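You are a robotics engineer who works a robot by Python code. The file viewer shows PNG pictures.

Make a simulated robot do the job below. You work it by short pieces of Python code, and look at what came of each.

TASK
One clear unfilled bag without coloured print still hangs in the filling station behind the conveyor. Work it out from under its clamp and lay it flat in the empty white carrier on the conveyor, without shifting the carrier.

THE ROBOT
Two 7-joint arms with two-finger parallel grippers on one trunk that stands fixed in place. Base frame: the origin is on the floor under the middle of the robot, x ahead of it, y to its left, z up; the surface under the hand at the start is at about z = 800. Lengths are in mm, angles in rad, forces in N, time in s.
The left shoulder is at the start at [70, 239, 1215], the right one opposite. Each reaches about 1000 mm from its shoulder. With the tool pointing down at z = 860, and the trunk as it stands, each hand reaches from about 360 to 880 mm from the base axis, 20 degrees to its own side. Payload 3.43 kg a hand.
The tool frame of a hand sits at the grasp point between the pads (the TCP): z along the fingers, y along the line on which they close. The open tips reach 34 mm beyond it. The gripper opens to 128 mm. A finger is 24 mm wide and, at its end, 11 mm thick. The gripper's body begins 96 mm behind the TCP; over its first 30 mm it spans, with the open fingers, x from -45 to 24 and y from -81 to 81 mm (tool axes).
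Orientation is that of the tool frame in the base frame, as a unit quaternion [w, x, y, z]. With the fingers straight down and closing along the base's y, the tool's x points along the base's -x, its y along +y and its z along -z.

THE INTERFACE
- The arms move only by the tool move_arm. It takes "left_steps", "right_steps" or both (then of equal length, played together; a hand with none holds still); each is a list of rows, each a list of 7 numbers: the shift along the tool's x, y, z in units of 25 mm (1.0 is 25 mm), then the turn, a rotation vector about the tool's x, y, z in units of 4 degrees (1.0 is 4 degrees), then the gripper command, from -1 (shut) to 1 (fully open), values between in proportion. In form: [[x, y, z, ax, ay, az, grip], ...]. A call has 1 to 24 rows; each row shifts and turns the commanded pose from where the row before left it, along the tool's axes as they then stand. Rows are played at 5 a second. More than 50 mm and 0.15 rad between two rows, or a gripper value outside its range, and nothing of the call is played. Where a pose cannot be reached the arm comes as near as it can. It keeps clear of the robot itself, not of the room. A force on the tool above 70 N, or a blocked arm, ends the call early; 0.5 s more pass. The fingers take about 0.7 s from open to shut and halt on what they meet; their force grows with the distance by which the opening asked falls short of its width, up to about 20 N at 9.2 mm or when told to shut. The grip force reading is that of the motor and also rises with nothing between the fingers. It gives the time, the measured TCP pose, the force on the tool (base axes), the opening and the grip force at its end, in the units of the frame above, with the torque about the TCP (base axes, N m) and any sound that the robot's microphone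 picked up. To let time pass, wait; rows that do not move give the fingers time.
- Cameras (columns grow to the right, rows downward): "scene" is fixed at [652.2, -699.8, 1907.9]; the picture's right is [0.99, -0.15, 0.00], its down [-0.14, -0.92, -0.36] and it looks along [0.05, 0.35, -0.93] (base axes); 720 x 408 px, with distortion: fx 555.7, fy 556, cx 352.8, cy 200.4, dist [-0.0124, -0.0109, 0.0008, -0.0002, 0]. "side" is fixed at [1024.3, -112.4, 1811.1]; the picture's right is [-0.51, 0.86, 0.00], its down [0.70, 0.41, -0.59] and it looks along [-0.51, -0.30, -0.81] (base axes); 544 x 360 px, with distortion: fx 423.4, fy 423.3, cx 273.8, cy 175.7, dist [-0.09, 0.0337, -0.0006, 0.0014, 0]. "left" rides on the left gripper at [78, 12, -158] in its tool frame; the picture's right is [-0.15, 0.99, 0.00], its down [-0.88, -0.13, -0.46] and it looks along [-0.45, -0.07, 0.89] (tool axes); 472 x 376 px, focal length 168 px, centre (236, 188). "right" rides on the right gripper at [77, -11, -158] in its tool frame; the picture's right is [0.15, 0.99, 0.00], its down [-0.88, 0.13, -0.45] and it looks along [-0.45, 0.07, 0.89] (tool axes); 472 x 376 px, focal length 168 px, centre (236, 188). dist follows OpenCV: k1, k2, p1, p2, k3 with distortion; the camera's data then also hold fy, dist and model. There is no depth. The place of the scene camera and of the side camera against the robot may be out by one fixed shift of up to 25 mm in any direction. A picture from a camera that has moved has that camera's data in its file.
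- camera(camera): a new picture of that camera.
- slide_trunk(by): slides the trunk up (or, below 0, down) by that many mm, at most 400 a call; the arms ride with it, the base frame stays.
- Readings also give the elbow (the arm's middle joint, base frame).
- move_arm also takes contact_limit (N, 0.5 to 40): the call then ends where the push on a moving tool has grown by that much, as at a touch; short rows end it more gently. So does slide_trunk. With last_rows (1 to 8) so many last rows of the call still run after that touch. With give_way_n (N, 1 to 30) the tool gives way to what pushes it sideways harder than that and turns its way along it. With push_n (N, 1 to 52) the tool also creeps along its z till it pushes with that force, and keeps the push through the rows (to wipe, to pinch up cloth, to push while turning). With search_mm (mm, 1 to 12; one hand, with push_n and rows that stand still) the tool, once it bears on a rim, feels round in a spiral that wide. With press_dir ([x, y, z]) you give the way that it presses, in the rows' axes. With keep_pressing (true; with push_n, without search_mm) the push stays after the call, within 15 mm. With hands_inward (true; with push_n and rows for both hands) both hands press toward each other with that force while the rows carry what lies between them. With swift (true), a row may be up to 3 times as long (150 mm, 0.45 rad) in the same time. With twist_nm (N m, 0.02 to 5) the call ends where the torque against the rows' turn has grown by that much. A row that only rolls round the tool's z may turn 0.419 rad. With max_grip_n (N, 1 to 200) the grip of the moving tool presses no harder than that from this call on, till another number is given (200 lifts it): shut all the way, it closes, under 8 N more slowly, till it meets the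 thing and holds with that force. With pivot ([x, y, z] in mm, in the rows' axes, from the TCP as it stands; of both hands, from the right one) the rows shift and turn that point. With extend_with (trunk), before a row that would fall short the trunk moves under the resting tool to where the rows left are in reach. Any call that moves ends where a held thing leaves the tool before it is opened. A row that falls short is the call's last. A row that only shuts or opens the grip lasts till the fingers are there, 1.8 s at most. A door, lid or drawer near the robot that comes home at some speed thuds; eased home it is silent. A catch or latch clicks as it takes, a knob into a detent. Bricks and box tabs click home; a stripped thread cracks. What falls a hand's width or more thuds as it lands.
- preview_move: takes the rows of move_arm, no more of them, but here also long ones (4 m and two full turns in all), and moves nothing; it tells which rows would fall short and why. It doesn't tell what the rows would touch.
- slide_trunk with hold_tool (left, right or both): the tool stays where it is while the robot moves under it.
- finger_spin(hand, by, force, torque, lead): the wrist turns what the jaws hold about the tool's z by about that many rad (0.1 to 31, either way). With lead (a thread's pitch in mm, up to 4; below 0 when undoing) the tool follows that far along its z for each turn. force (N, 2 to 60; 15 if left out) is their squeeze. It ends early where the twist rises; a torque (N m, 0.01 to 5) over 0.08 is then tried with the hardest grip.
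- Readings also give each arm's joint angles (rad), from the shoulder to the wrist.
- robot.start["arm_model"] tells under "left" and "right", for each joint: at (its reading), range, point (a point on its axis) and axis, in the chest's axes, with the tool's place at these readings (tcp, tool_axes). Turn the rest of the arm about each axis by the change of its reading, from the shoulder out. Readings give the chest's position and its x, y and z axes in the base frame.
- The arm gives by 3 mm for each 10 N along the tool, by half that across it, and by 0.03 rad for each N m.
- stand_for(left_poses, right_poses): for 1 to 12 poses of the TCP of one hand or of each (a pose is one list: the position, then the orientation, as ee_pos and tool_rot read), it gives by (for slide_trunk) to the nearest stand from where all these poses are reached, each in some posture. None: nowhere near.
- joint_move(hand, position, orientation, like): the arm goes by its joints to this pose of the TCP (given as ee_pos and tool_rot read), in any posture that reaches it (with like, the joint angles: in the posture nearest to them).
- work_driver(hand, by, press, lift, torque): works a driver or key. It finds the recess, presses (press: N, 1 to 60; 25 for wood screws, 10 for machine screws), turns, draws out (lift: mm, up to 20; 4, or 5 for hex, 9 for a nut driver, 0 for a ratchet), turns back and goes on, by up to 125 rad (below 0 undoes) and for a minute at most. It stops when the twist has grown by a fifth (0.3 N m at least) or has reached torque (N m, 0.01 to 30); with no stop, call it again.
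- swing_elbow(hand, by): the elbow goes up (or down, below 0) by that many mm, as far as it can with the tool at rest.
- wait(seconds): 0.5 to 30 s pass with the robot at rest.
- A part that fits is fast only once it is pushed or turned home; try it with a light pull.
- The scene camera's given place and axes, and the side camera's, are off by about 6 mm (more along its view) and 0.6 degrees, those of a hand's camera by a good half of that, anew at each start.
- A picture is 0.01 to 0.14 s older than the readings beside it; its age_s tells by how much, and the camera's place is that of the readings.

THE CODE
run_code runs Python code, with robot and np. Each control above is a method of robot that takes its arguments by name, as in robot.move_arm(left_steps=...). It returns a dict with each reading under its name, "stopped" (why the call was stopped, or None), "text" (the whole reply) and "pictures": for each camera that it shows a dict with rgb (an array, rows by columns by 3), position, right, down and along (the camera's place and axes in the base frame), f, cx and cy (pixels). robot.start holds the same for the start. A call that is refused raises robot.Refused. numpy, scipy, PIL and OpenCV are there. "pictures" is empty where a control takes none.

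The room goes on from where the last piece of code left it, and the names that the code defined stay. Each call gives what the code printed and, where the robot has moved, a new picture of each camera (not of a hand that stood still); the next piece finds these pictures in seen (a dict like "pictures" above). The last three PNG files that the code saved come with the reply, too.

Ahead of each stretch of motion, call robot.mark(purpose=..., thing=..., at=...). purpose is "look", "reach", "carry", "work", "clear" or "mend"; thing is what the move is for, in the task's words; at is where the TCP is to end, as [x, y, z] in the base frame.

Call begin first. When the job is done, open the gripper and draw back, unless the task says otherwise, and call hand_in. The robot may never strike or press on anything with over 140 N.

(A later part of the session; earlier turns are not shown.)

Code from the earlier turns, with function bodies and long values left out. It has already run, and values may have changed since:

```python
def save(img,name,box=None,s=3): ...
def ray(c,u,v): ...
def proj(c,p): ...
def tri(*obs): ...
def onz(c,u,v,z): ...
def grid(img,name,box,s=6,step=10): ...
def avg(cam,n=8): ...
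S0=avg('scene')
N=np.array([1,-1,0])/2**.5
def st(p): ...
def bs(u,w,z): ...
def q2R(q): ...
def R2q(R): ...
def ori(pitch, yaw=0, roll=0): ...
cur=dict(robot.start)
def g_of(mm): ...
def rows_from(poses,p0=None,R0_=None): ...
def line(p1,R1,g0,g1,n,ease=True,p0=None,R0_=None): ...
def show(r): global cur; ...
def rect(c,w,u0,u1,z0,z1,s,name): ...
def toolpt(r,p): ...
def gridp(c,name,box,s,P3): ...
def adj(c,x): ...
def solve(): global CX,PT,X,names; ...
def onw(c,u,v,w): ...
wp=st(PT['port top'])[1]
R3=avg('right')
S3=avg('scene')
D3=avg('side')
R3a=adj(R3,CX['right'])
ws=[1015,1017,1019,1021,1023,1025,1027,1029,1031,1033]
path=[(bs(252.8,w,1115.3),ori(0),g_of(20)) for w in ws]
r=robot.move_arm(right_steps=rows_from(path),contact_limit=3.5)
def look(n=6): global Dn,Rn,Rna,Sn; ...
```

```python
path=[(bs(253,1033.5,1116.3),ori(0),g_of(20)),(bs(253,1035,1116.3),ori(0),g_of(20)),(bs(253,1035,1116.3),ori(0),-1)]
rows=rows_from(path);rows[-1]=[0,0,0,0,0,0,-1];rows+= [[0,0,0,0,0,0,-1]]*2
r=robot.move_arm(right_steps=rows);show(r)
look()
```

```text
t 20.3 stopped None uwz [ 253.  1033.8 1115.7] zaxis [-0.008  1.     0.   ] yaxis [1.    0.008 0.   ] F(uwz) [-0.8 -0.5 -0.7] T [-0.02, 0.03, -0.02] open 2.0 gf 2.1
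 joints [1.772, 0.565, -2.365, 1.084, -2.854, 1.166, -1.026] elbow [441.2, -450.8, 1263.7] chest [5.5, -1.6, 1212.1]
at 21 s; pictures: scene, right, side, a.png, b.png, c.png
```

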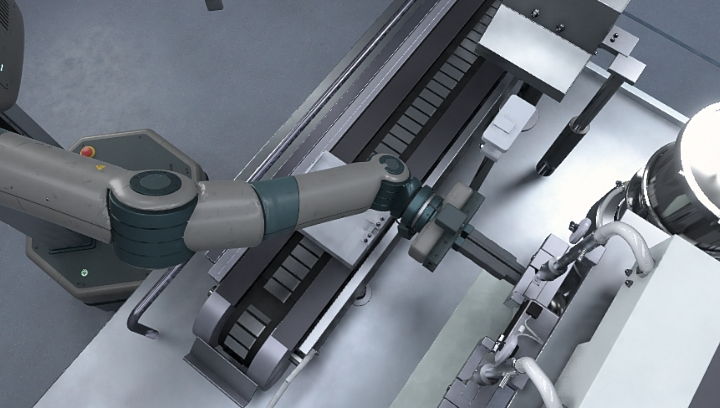

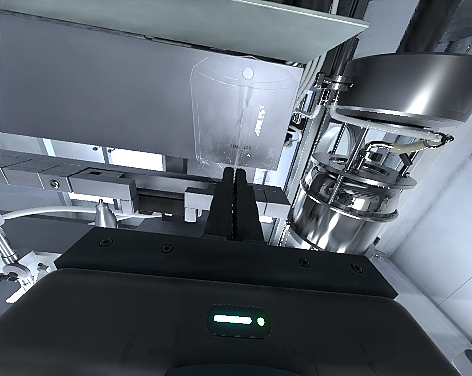

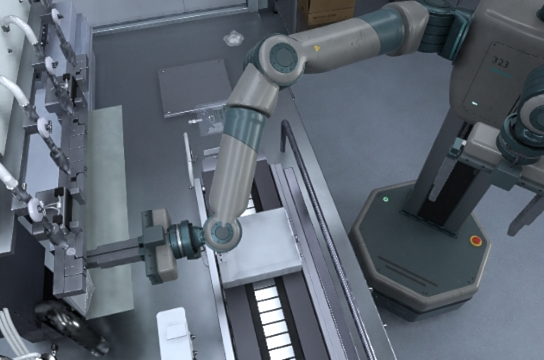

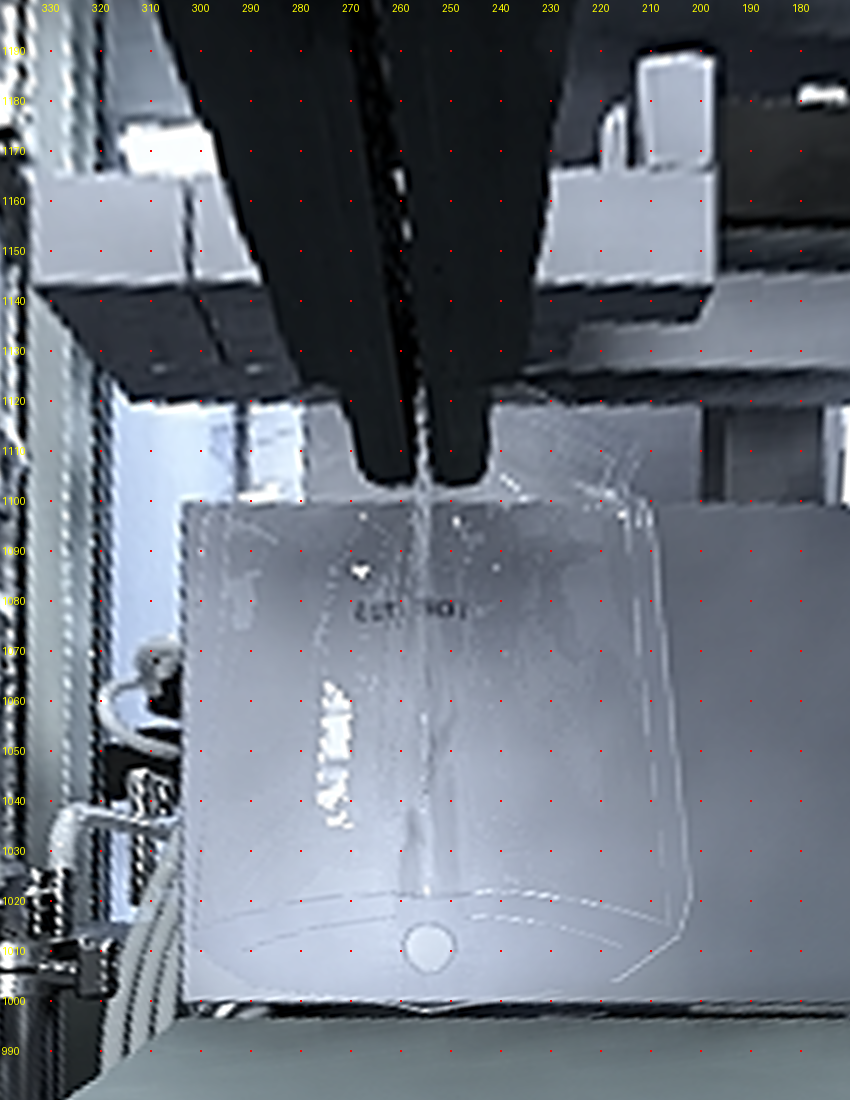

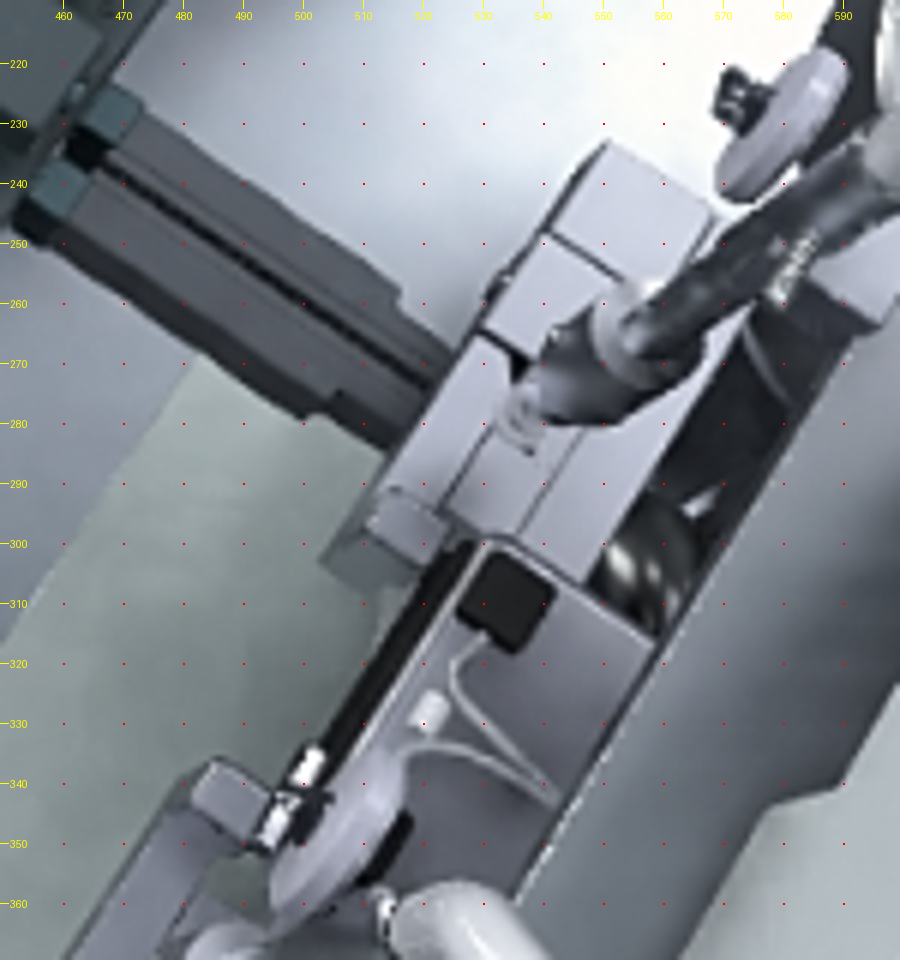

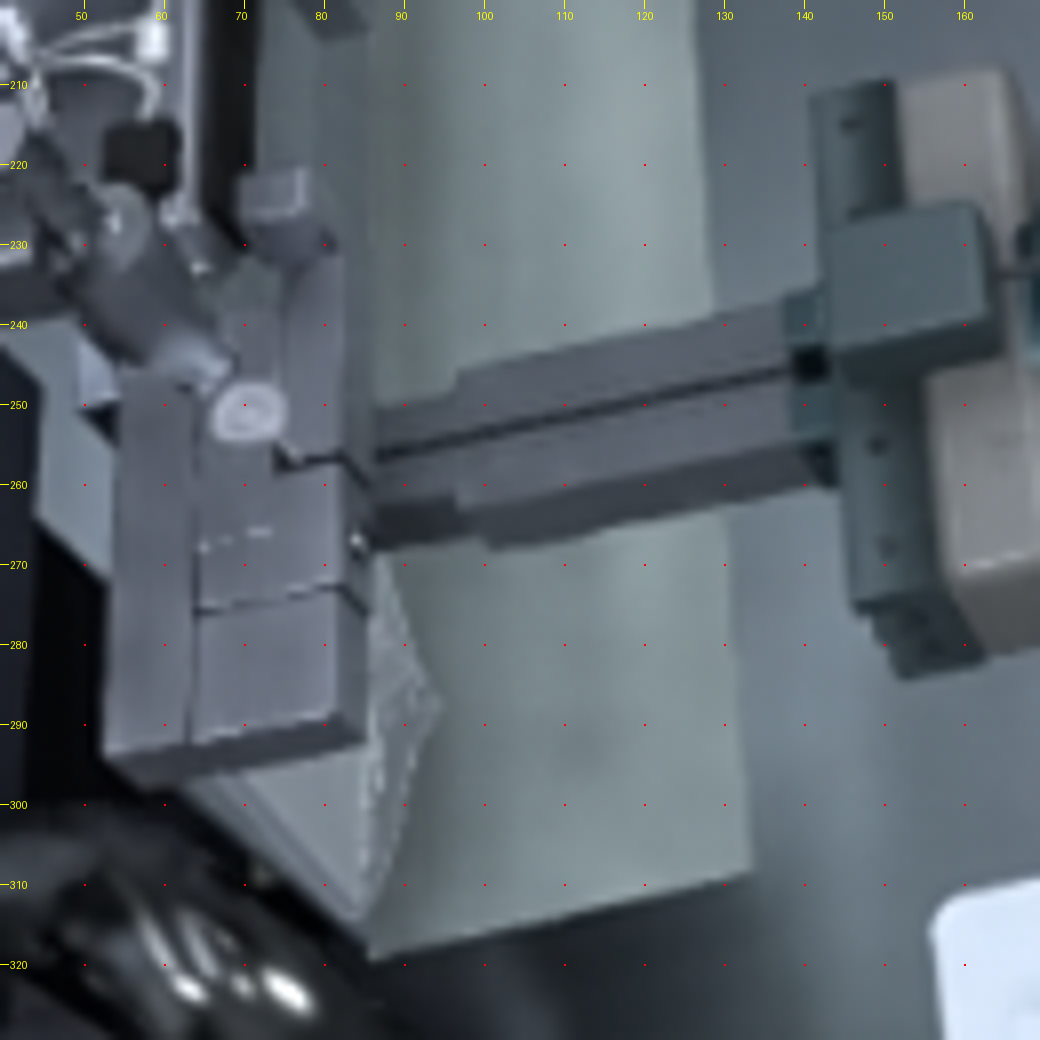

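```python
robot.mark(purpose='work',thing='clear unfilled bag, out from under its clamp',at=[float(x) for x in bs(253,1010,1100)])
path=line(bs(253,1033,1106),ori(3),-1,-1,5,ease=False)
r=robot.move_arm(right_steps=rows_from(path),contact_limit=12);show(r)
look(4)
```

```text
t 22.2 stopped None uwz [ 253.9 1033.9 1105.8] zaxis [-0.     0.998 -0.057] yaxis [ 1.    -0.    -0.004] F(uwz) [ 0.3 -0.1  1.6] T [-0.05, -0.04, 0.02] open 2.0 gf 2.3
 joints [1.773, 0.572, -2.356, 1.089, -2.812, 1.136, -1.056] elbow [440.0, -453.1, 1266.0] chest [6.1, -1.8, 1214.1]
at 22 s; pictures: scene, right, side, a.png, b.png, c.png
```

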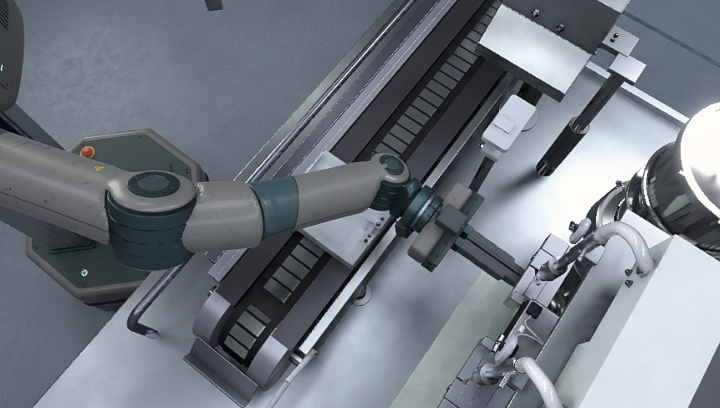

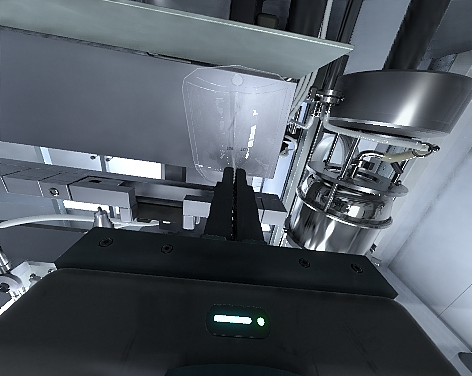

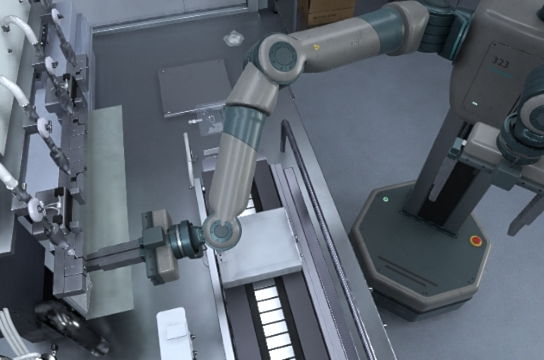

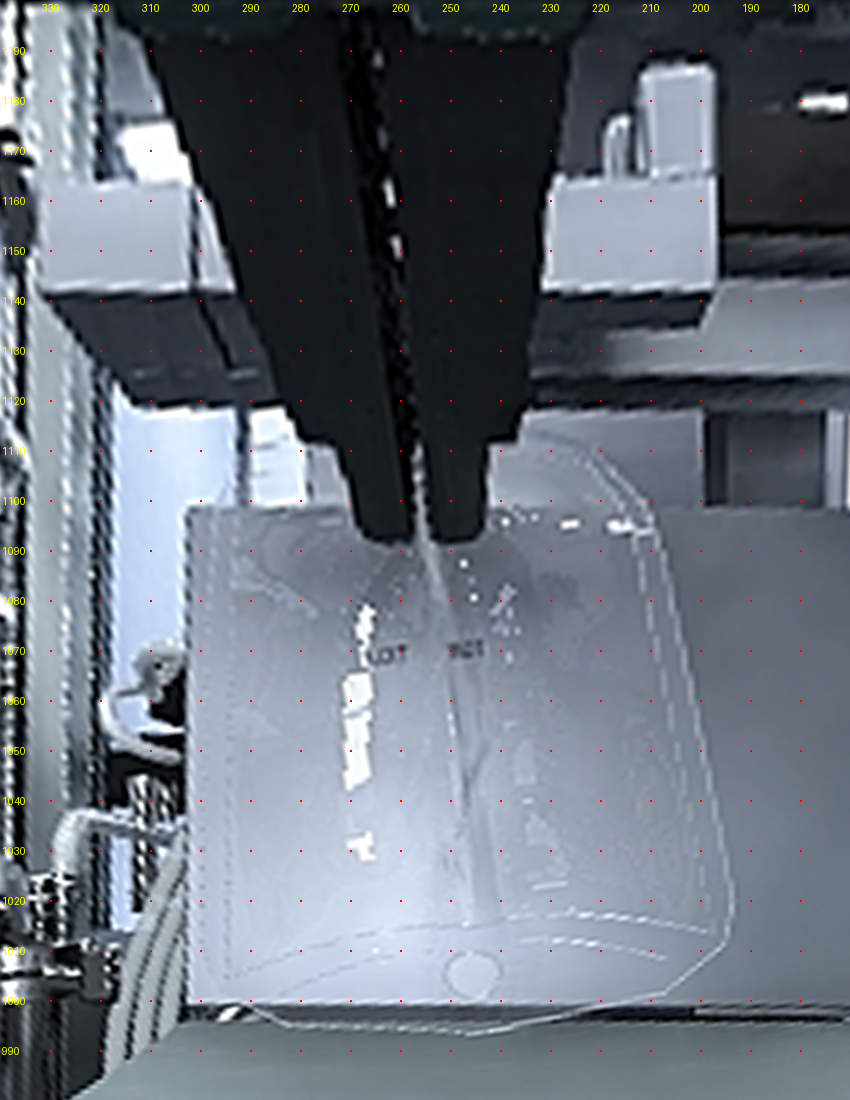

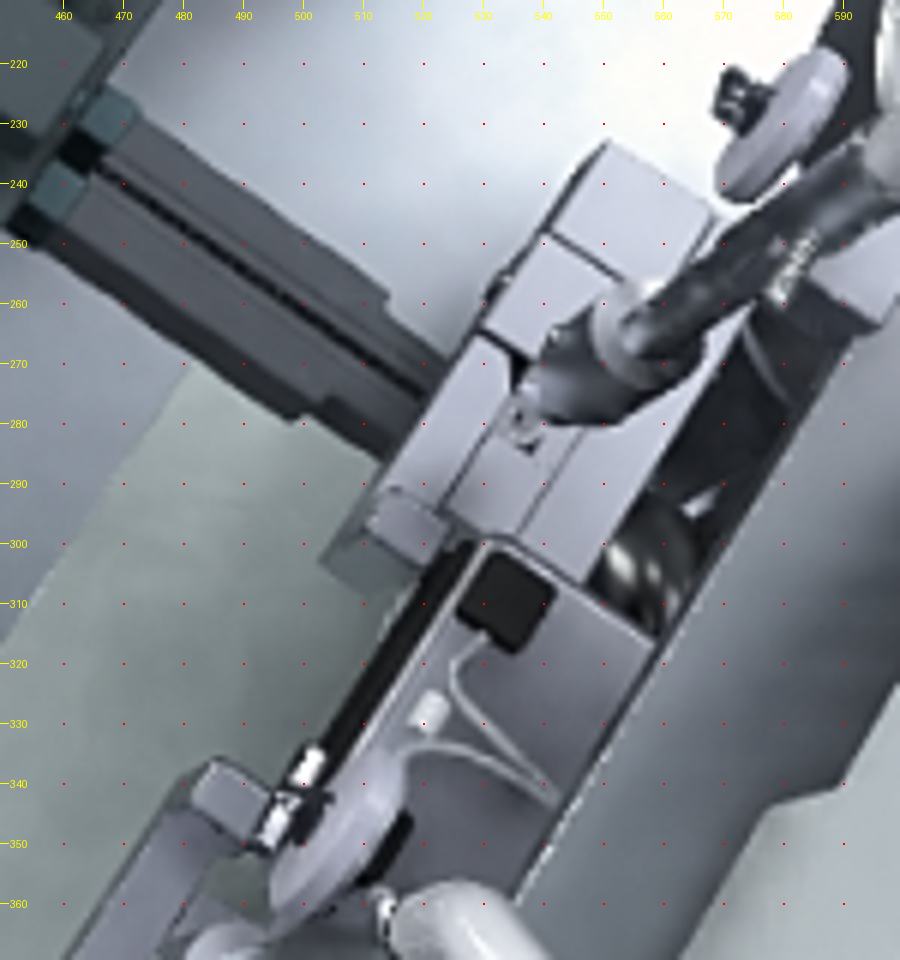

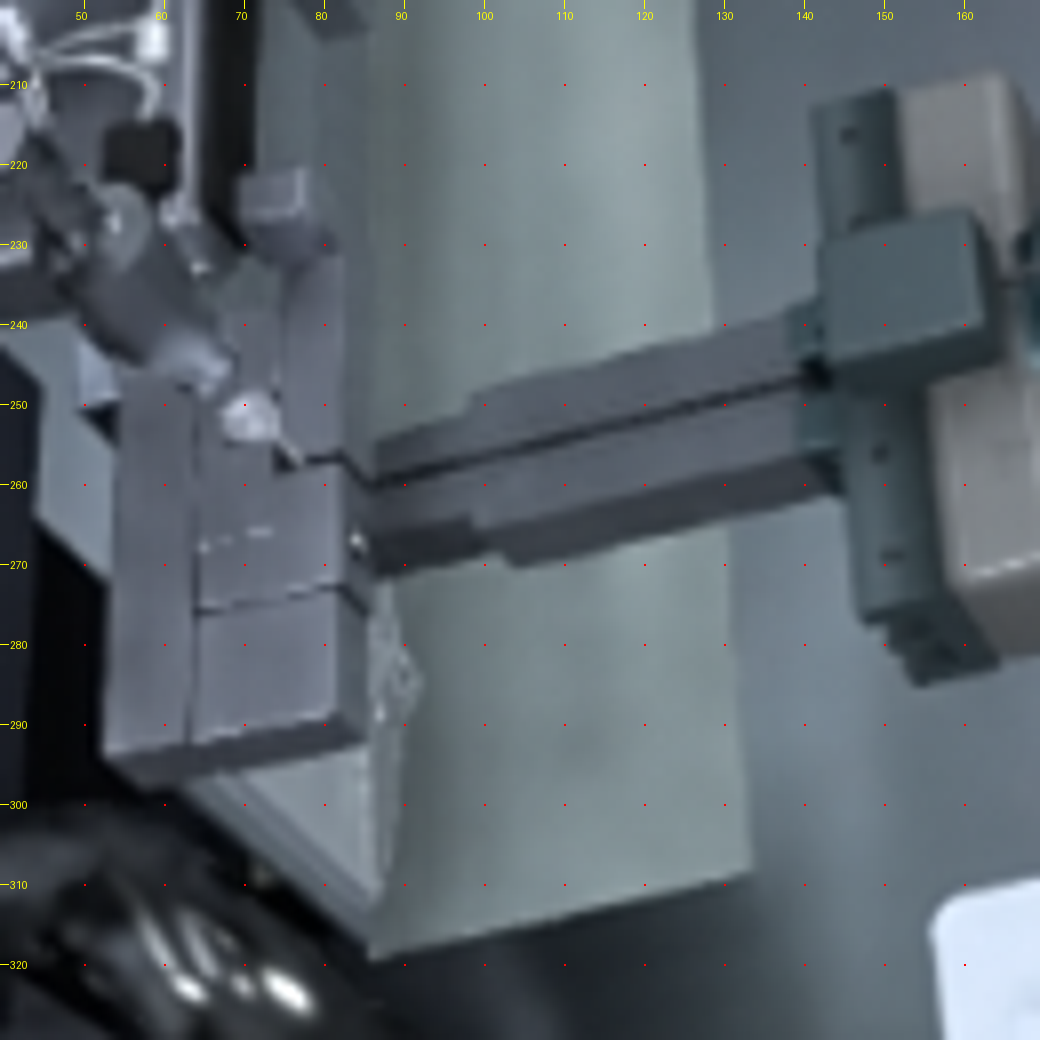

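```python
path=line(bs(253,1022,1094),ori(9),-1,-1,6,ease=False)
rows=rows_from(path)
r=robot.move_arm(right_steps=rows,contact_limit=14);show(r)
look(4)
```

```text
t 24.0 stopped None uwz [ 252.9 1021.8 1094.9] zaxis [ 0.001  0.988 -0.156] yaxis [ 1.    -0.001  0.004] F(uwz) [-0.6 -1.1 -0.6] T [0.03, 0.02, -0.02] open 2.0 gf 2.4
 joints [1.794, 0.593, -2.334, 1.143, -2.723, 1.122, -1.11] elbow [434.8, -460.8, 1275.9] chest [6.2, -2.0, 1214.1]
at 24 s; pictures: scene, right, side, a.png, b.png, c.png
```

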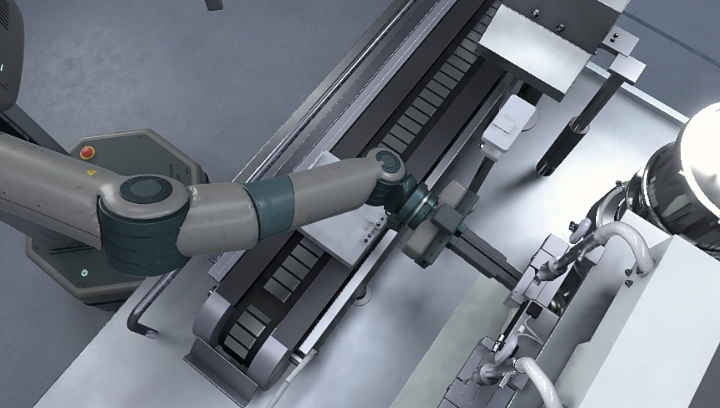

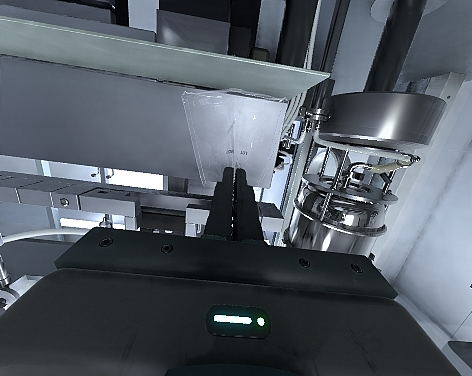

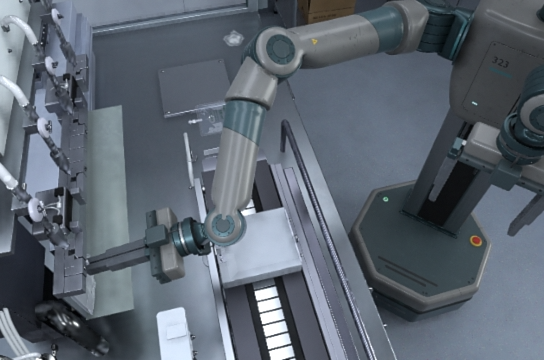

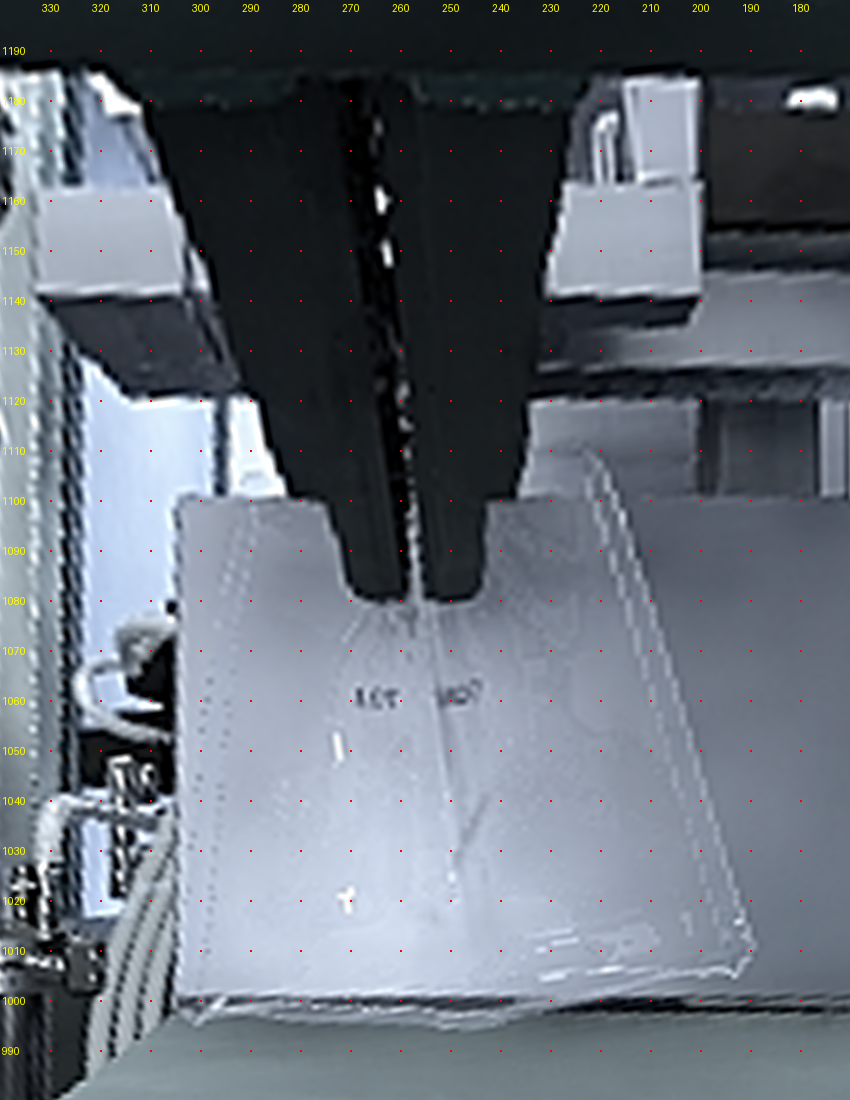

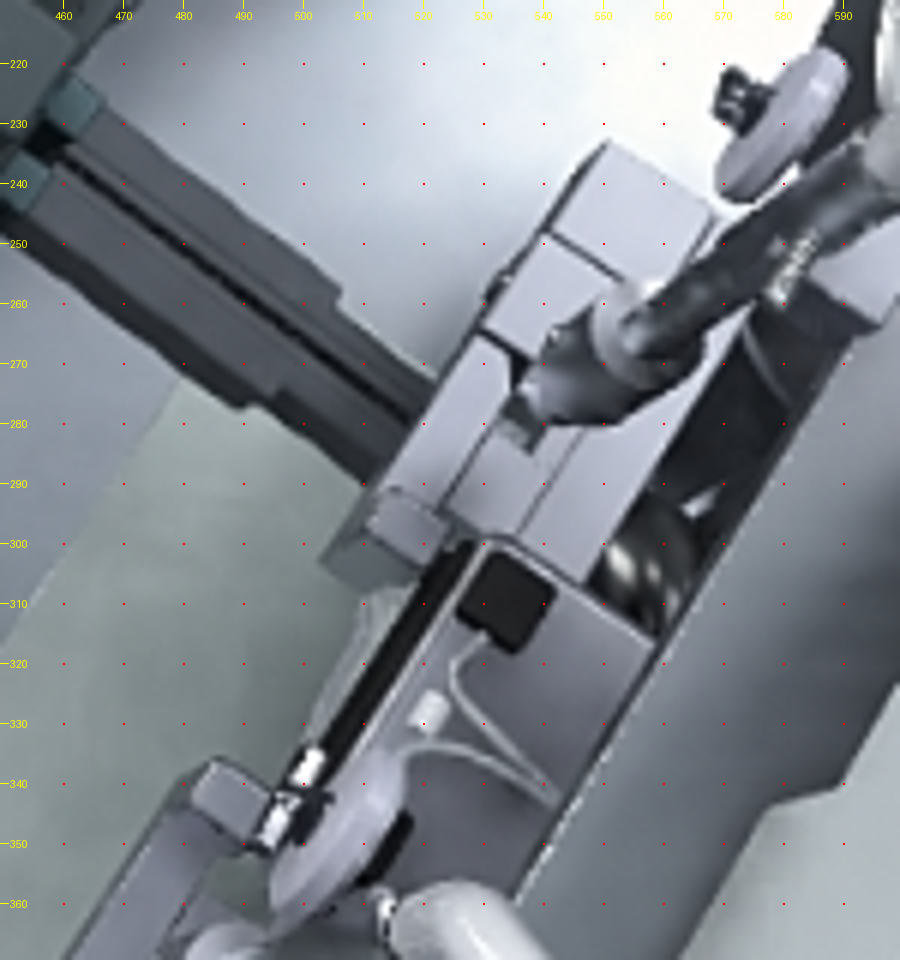

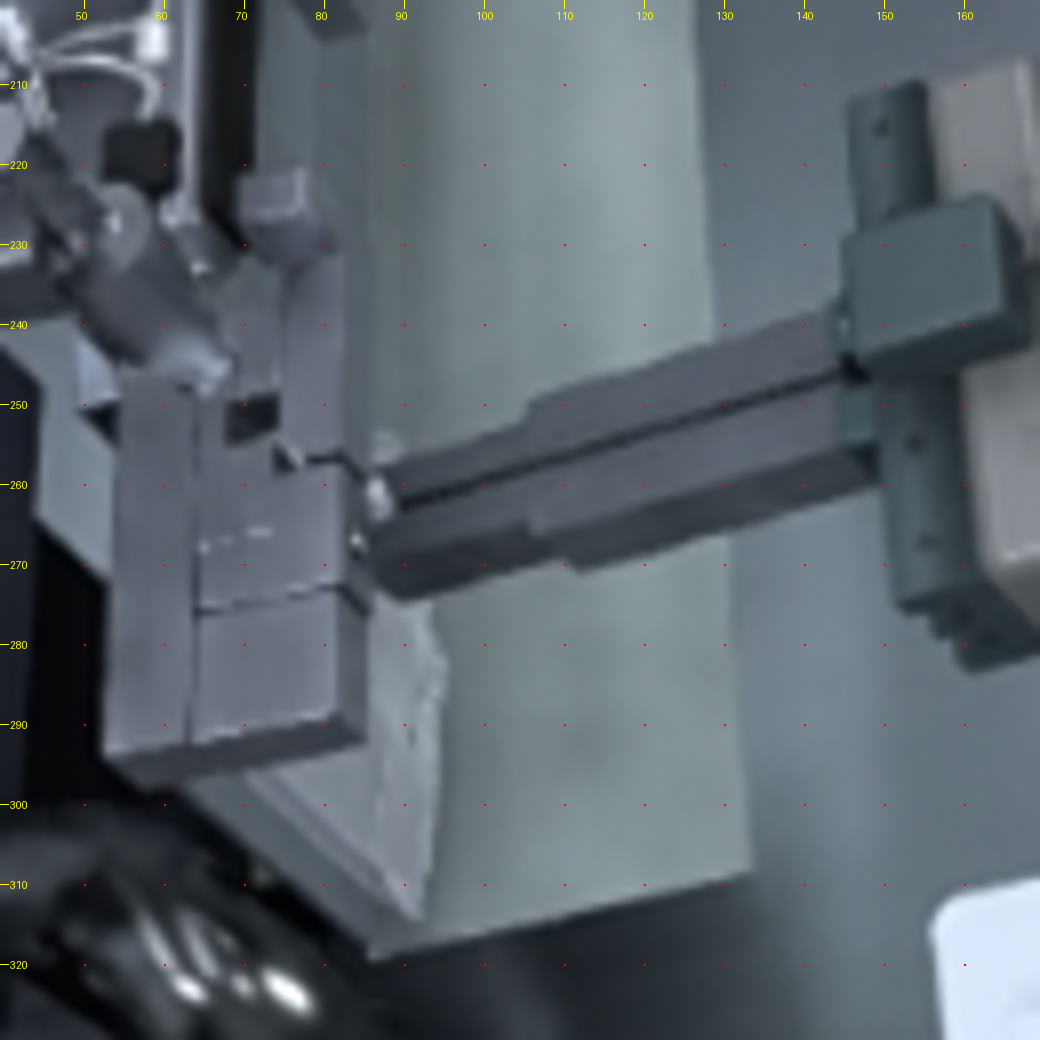

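```python
from scipy.interpolate import PchipInterpolator
def tipnow(): return st(toolpt(cur,[0,0,34]))
def pitchnow(): return float(np.degrees(np.arctan2(-q2R(cur['right_tool_rot']).as_matrix()[2,2],q2R(cur['right_tool_rot']).as_matrix()[:,2]@N)))
def tippath(keys,g=-1,yaw0=0):
    # keys: (row, u, w, z, pitch[, yaw]) of the finger tips
    K=np.array([[0,*tipnow(),pitchnow(),yaw0]]+[list(k)+[0]*(6-len(k)) for k in keys],float)
    f=PchipInterpolator(K[:,0],K[:,1:]);L=[]
    for i in range(1,int(K[-1,0])+1):
        u,w,z,p,y=f(i);R=ori(p,y);L.append((bs(u,w,z)-R.apply([0,0,34]),R,g))
    return L
path=tippath([(2,253,1040,1088,11),(5,251,1005,1094,17),(9,244,950,1120,34),(14,235,890,1125,56)])
rows=rows_from(path)
pv=robot.preview_move(right_steps=rows)['text'];print(pv)
if 'every row' in pv:
    robot.mark(purpose='carry',thing='clear unfilled bag to the white carrier',at=[float(x) for x in bs(225,780,1012)])
    r=robot.move_arm(right_steps=rows);show(r)
    Rn=avg('right',4);Sn=avg('scene',4);Dn=avg('side',4)
    save(Rn['rgb'],'a.png',s=3)
    grid(Sn['rgb'],'b.png',(320,150,520,310),s=6)
    grid(Dn['rgb'],'c.png',(110,180,290,330),s=7)
```

```text
every row is in reach
t 27.3 stopped None uwz [ 236.   873.1 1152.9] zaxis [-0.001  0.563 -0.827] yaxis [ 1.     0.001 -0.   ] F(uwz) [-0.4  0.2  0.7] T [0.03, 0.04, -0.02] open 1.9 gf 2.2
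 joints [2.049, 0.726, -2.037, 1.358, -1.789, 1.389, -1.745] elbow [381.6, -502.2, 1357.1] chest [5.9, -2.1, 1213.6]
at 29 s; pictures: scene, right, side, a.png, b.png, c.png
```

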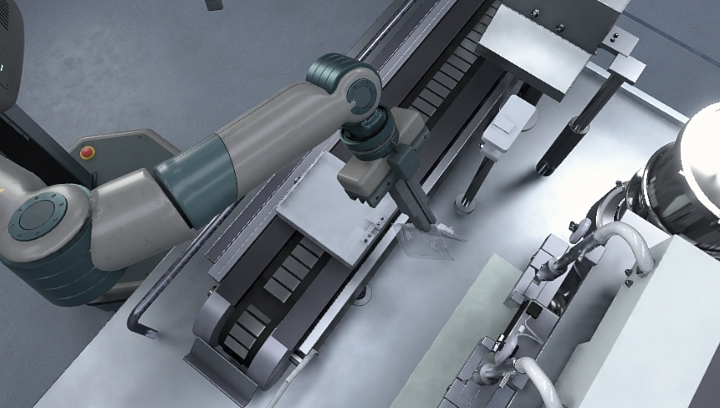

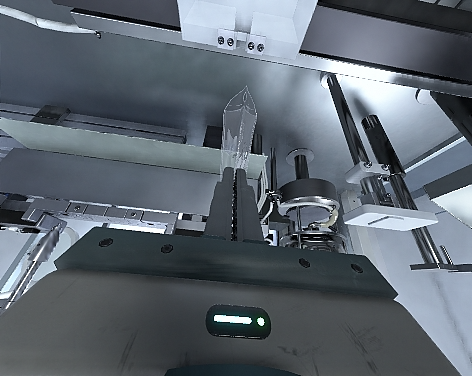

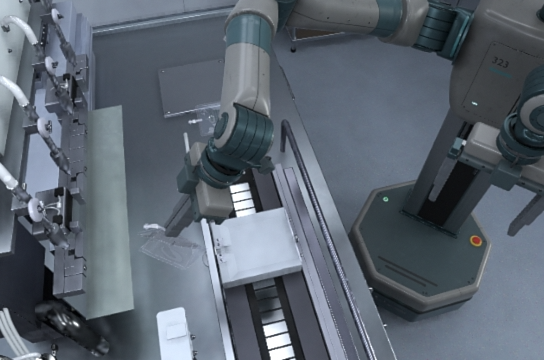

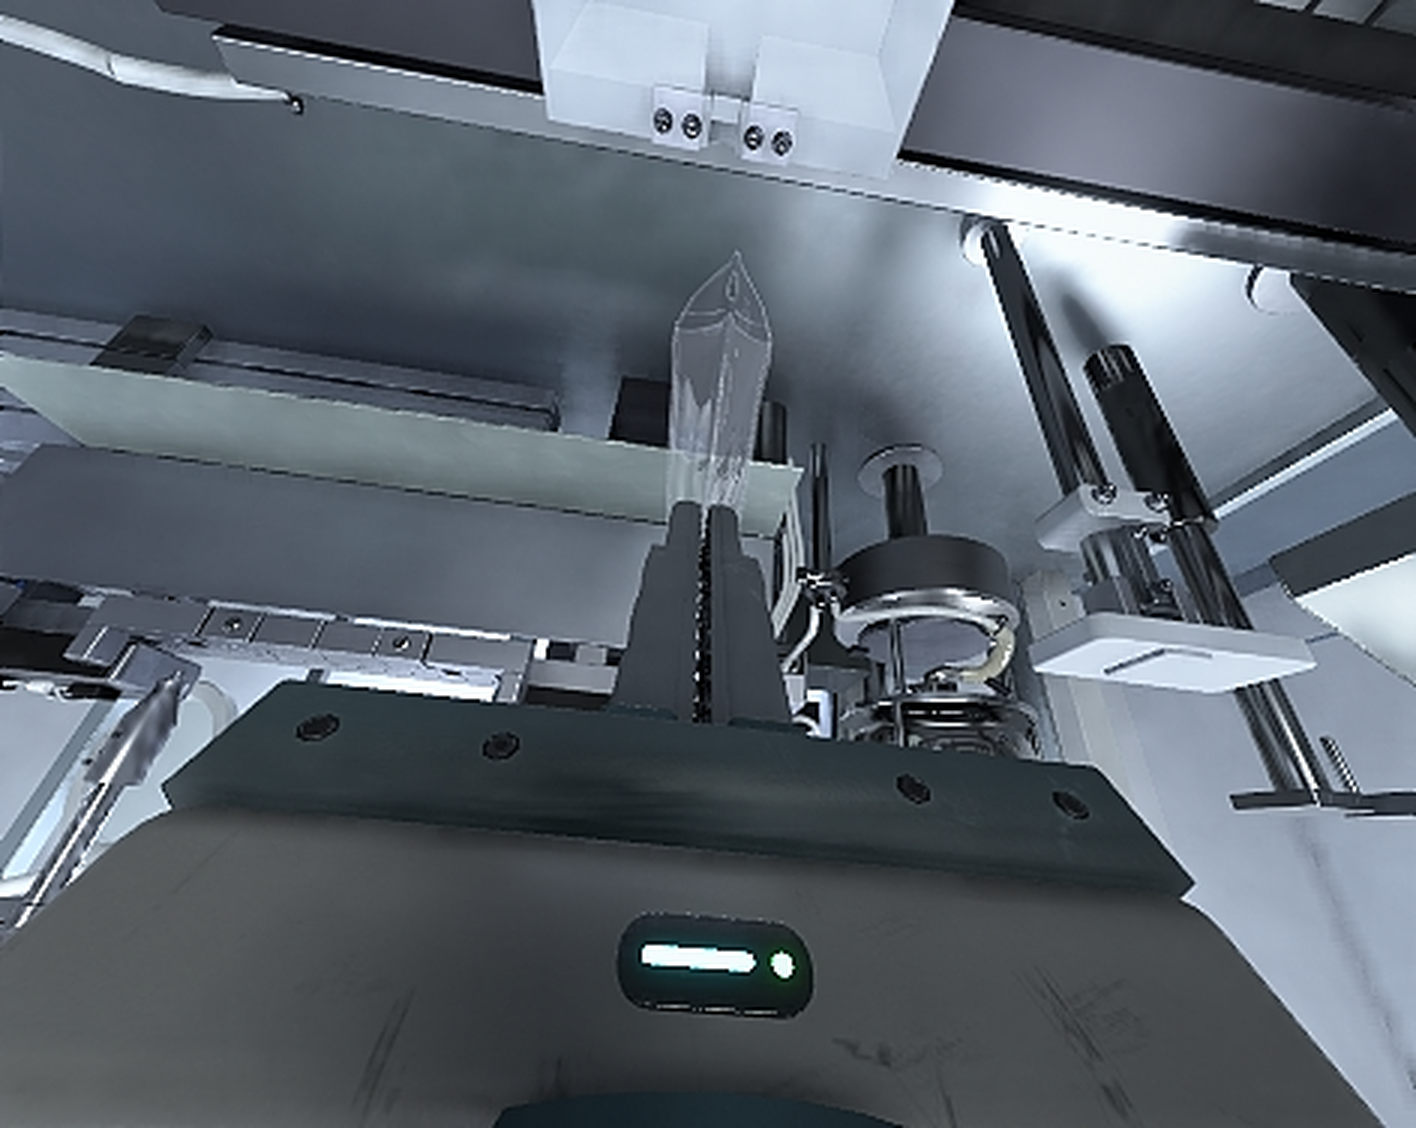

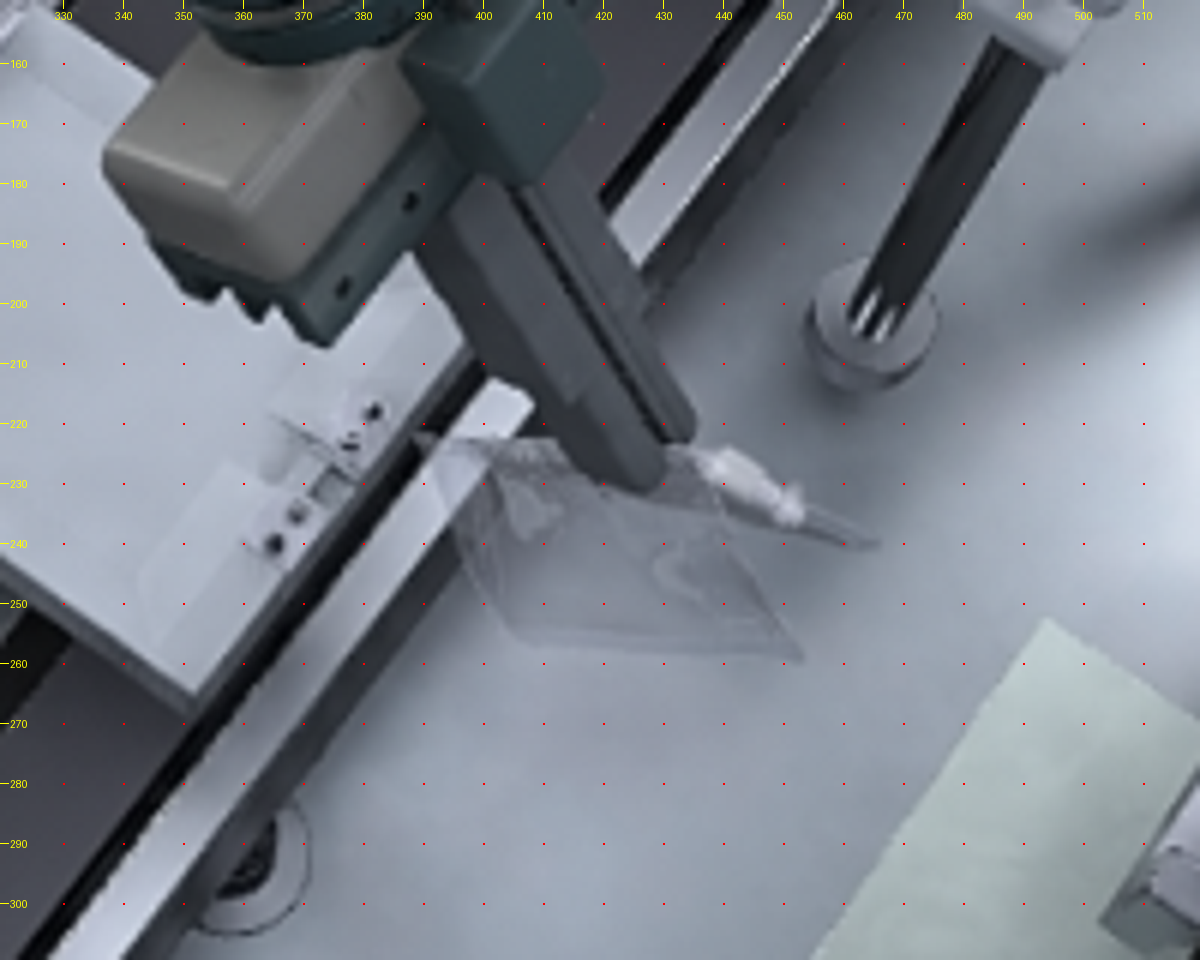

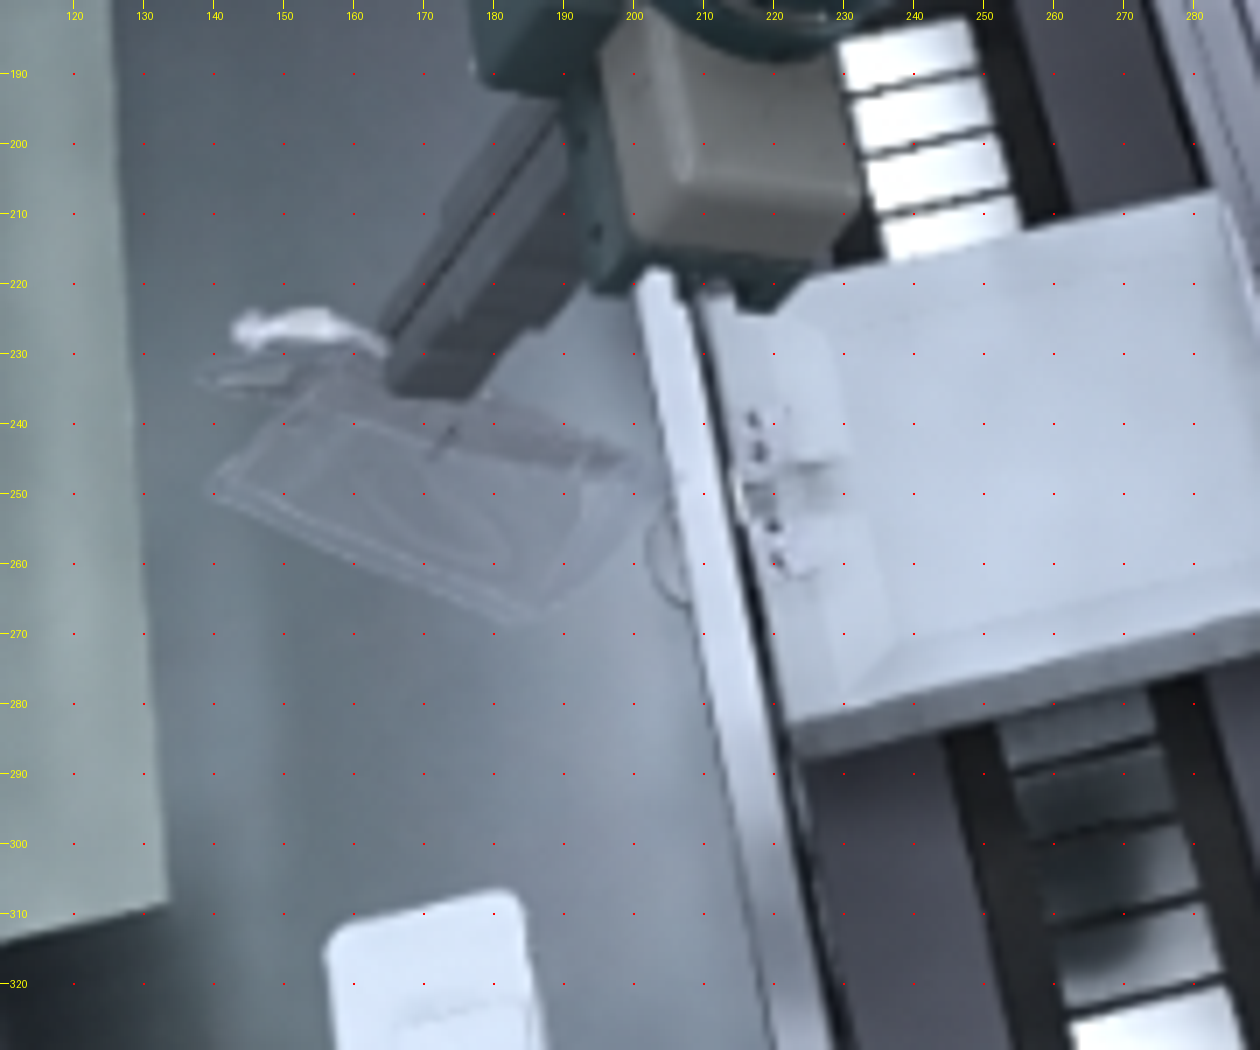

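```python
r4=dict(cur);R4,S4,D4=Rn,Sn,Dn
Sa=adj(Sn,CX['scene']);Da=adj(Dn,CX['side']);Ra=adj(Rn,CX['right'])
def intool(p,r=None):
    r=r or cur;return q2R(r['right_tool_rot']).inv().apply(p-np.array(r['right_ee_pos'])).round(1)
for k,o in {
'ridge end':[(Sa,388,221.3),(Da,205.5,246.5),(Ra,245.5,83.3)],
'port':[(Sa,452,234),(Da,143.5,226.5)],
'left top':[(Sa,466.5,240.3),(Da,138.5,249.7)],
'right top':[(Sa,453.3,259.5),(Da,137,233.5)],
'left bottom':[(Da,184,269),(Ra,257,111)],
'right bottom':[(Sa,406,256),(Ra,224,110)],
}.items():
    p,e=tri(*o);print(k,st(p),intool(p),e)
def enh(img,box,name,s):
    c=img[box[1]:box[3],box[0]:box[2]].astype(float);lo,hi=np.percentile(c,[2,98])
    o=np.clip((img.astype(float)-lo)/(hi-lo)*255,0,255).astype(np.uint8);grid(o,name,box,s)
enh(Rn['rgb'],(200,70,280,185),'a.png',10)
enh(Rn['rgb'],(165,0,330,70),'b.png',9)
for k,uv,z in [('far-right',(182,40),979.5),('far-left',(296,59),979.5),('screw4',(220.5,39.7),985),('screw1',(260.3,47),985)]:
    print(k,st(onz(Ra,*uv,z)))
```

```text
ridge end [ 236.7  832.6 1031.3] [101.9   0.7  77.7] [2.0, 4.2, 2.5]
port [ 235.3  931.2 1156.7] [-50.1  -0.7  29.5] [0.2, 0.2]
left top [ 255.4  952.5 1114.7] [-44.1  19.4  76.2] [0.1, 0.1]
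right top [ 220.   953.  1112.8] [-43.4 -16.   78.1] [0.2, 0.2]
left bottom [ 262.1  887.3 1002.1] [ 73.2  26.1 132.6] [2.9, 2.9]
right bottom [ 212.3  886.5 1009.2] [ 69.8 -23.6 126.3] [0.3, 0.3]
far-right [152.5 819.3 979.5]
far-left [299.7 817.7 979.5]
screw4 [201.3 810.  985. ]
screw1 [250.4 810.  985. ]
at 29 s; pictures: a.png, b.png
```

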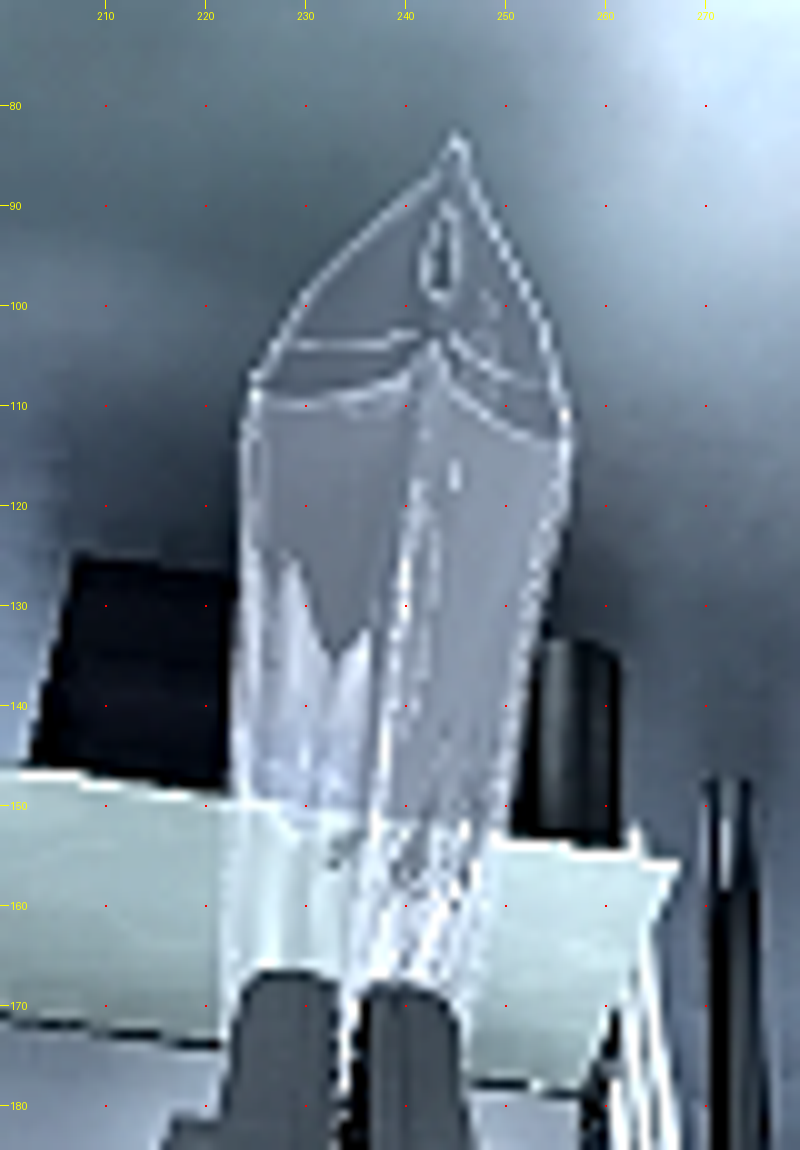

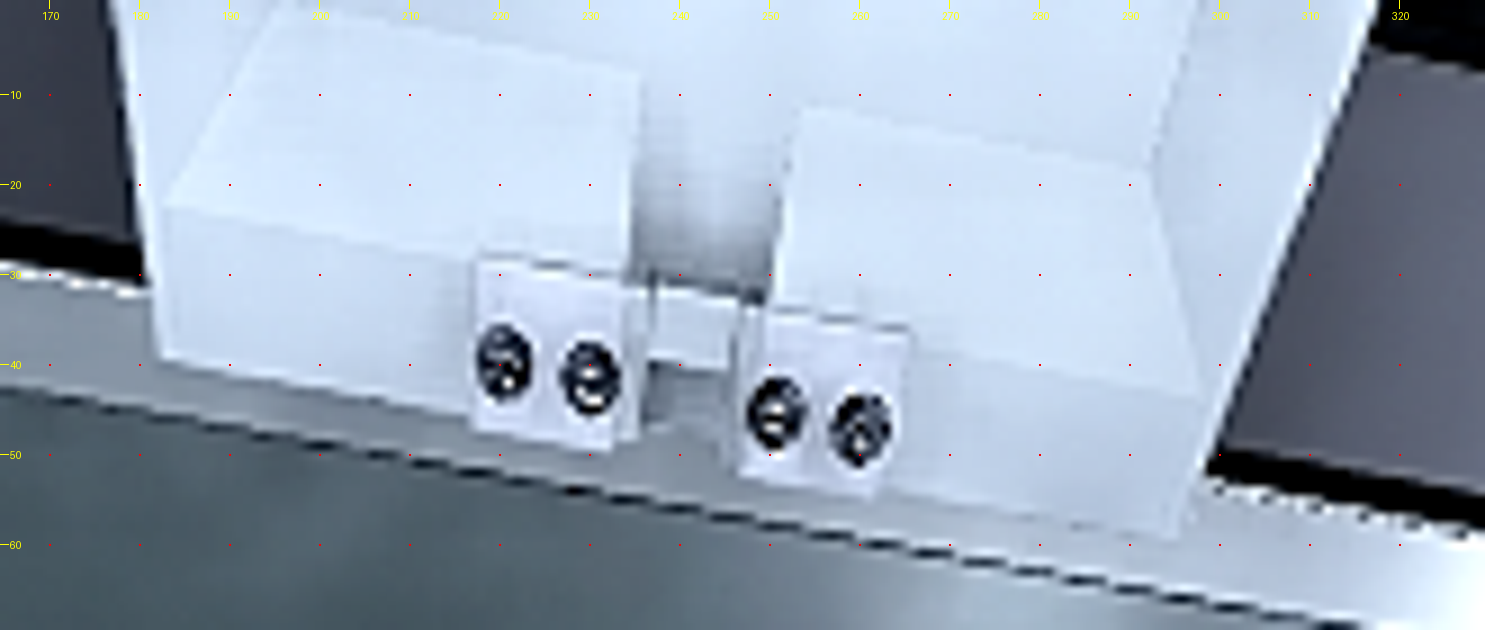

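```python
for k,o in {
'floor far-left':[(Sa,377.5,198.5),(Da,237.5,271.5),(Ra,292.5,18.5)],
'slot L':[(Sa,364,218.5),(Da,233,253),(Ra,253.5,11)],
'slot R':[(Sa,357,226),(Da,230.5,245.5),(Ra,235.5,7.7)],
'ramp top R':[(Sa,345.5,257),(Da,218.5,223),(Ra,182.5,22.3)],
}.items():
    p,e=tri(*o);print(k,st(p),e)
for P_ in (90,96,102,108,114):
    path=tippath([(5,228,845,1100,56+(P_-56)*.6),(10,226,812,1055,P_),(15,226,770,1025,P_),(20,226,770,980,90)])
    print(P_,robot.preview_move(right_steps=rows_from(path))['text'])
```

```text
floor far-left [279.7 783.1 974.2] [1.0, 0.6, 1.0]
slot L [235.  784.4 971.6] [0.7, 0.8, 1.2]
slot R [215.6 784.5 972.4] [0.9, 1.6, 0.7]
ramp top R [156.9 801.9 979.5] [0.4, 0.9, 1.1]
90 every row is in reach
96 every row is in reach
102 every row is in reach
108 every row is in reach
114 right hand would fall short: row 8, 9 (row 8: the arm is stretched; short by 8.0 mm and 0.07 rad; another posture of the arm reaches the last pose; with extend_with the robot looks for a place from which the rows are in reach)
at 30 s; pictures: scene, side
```

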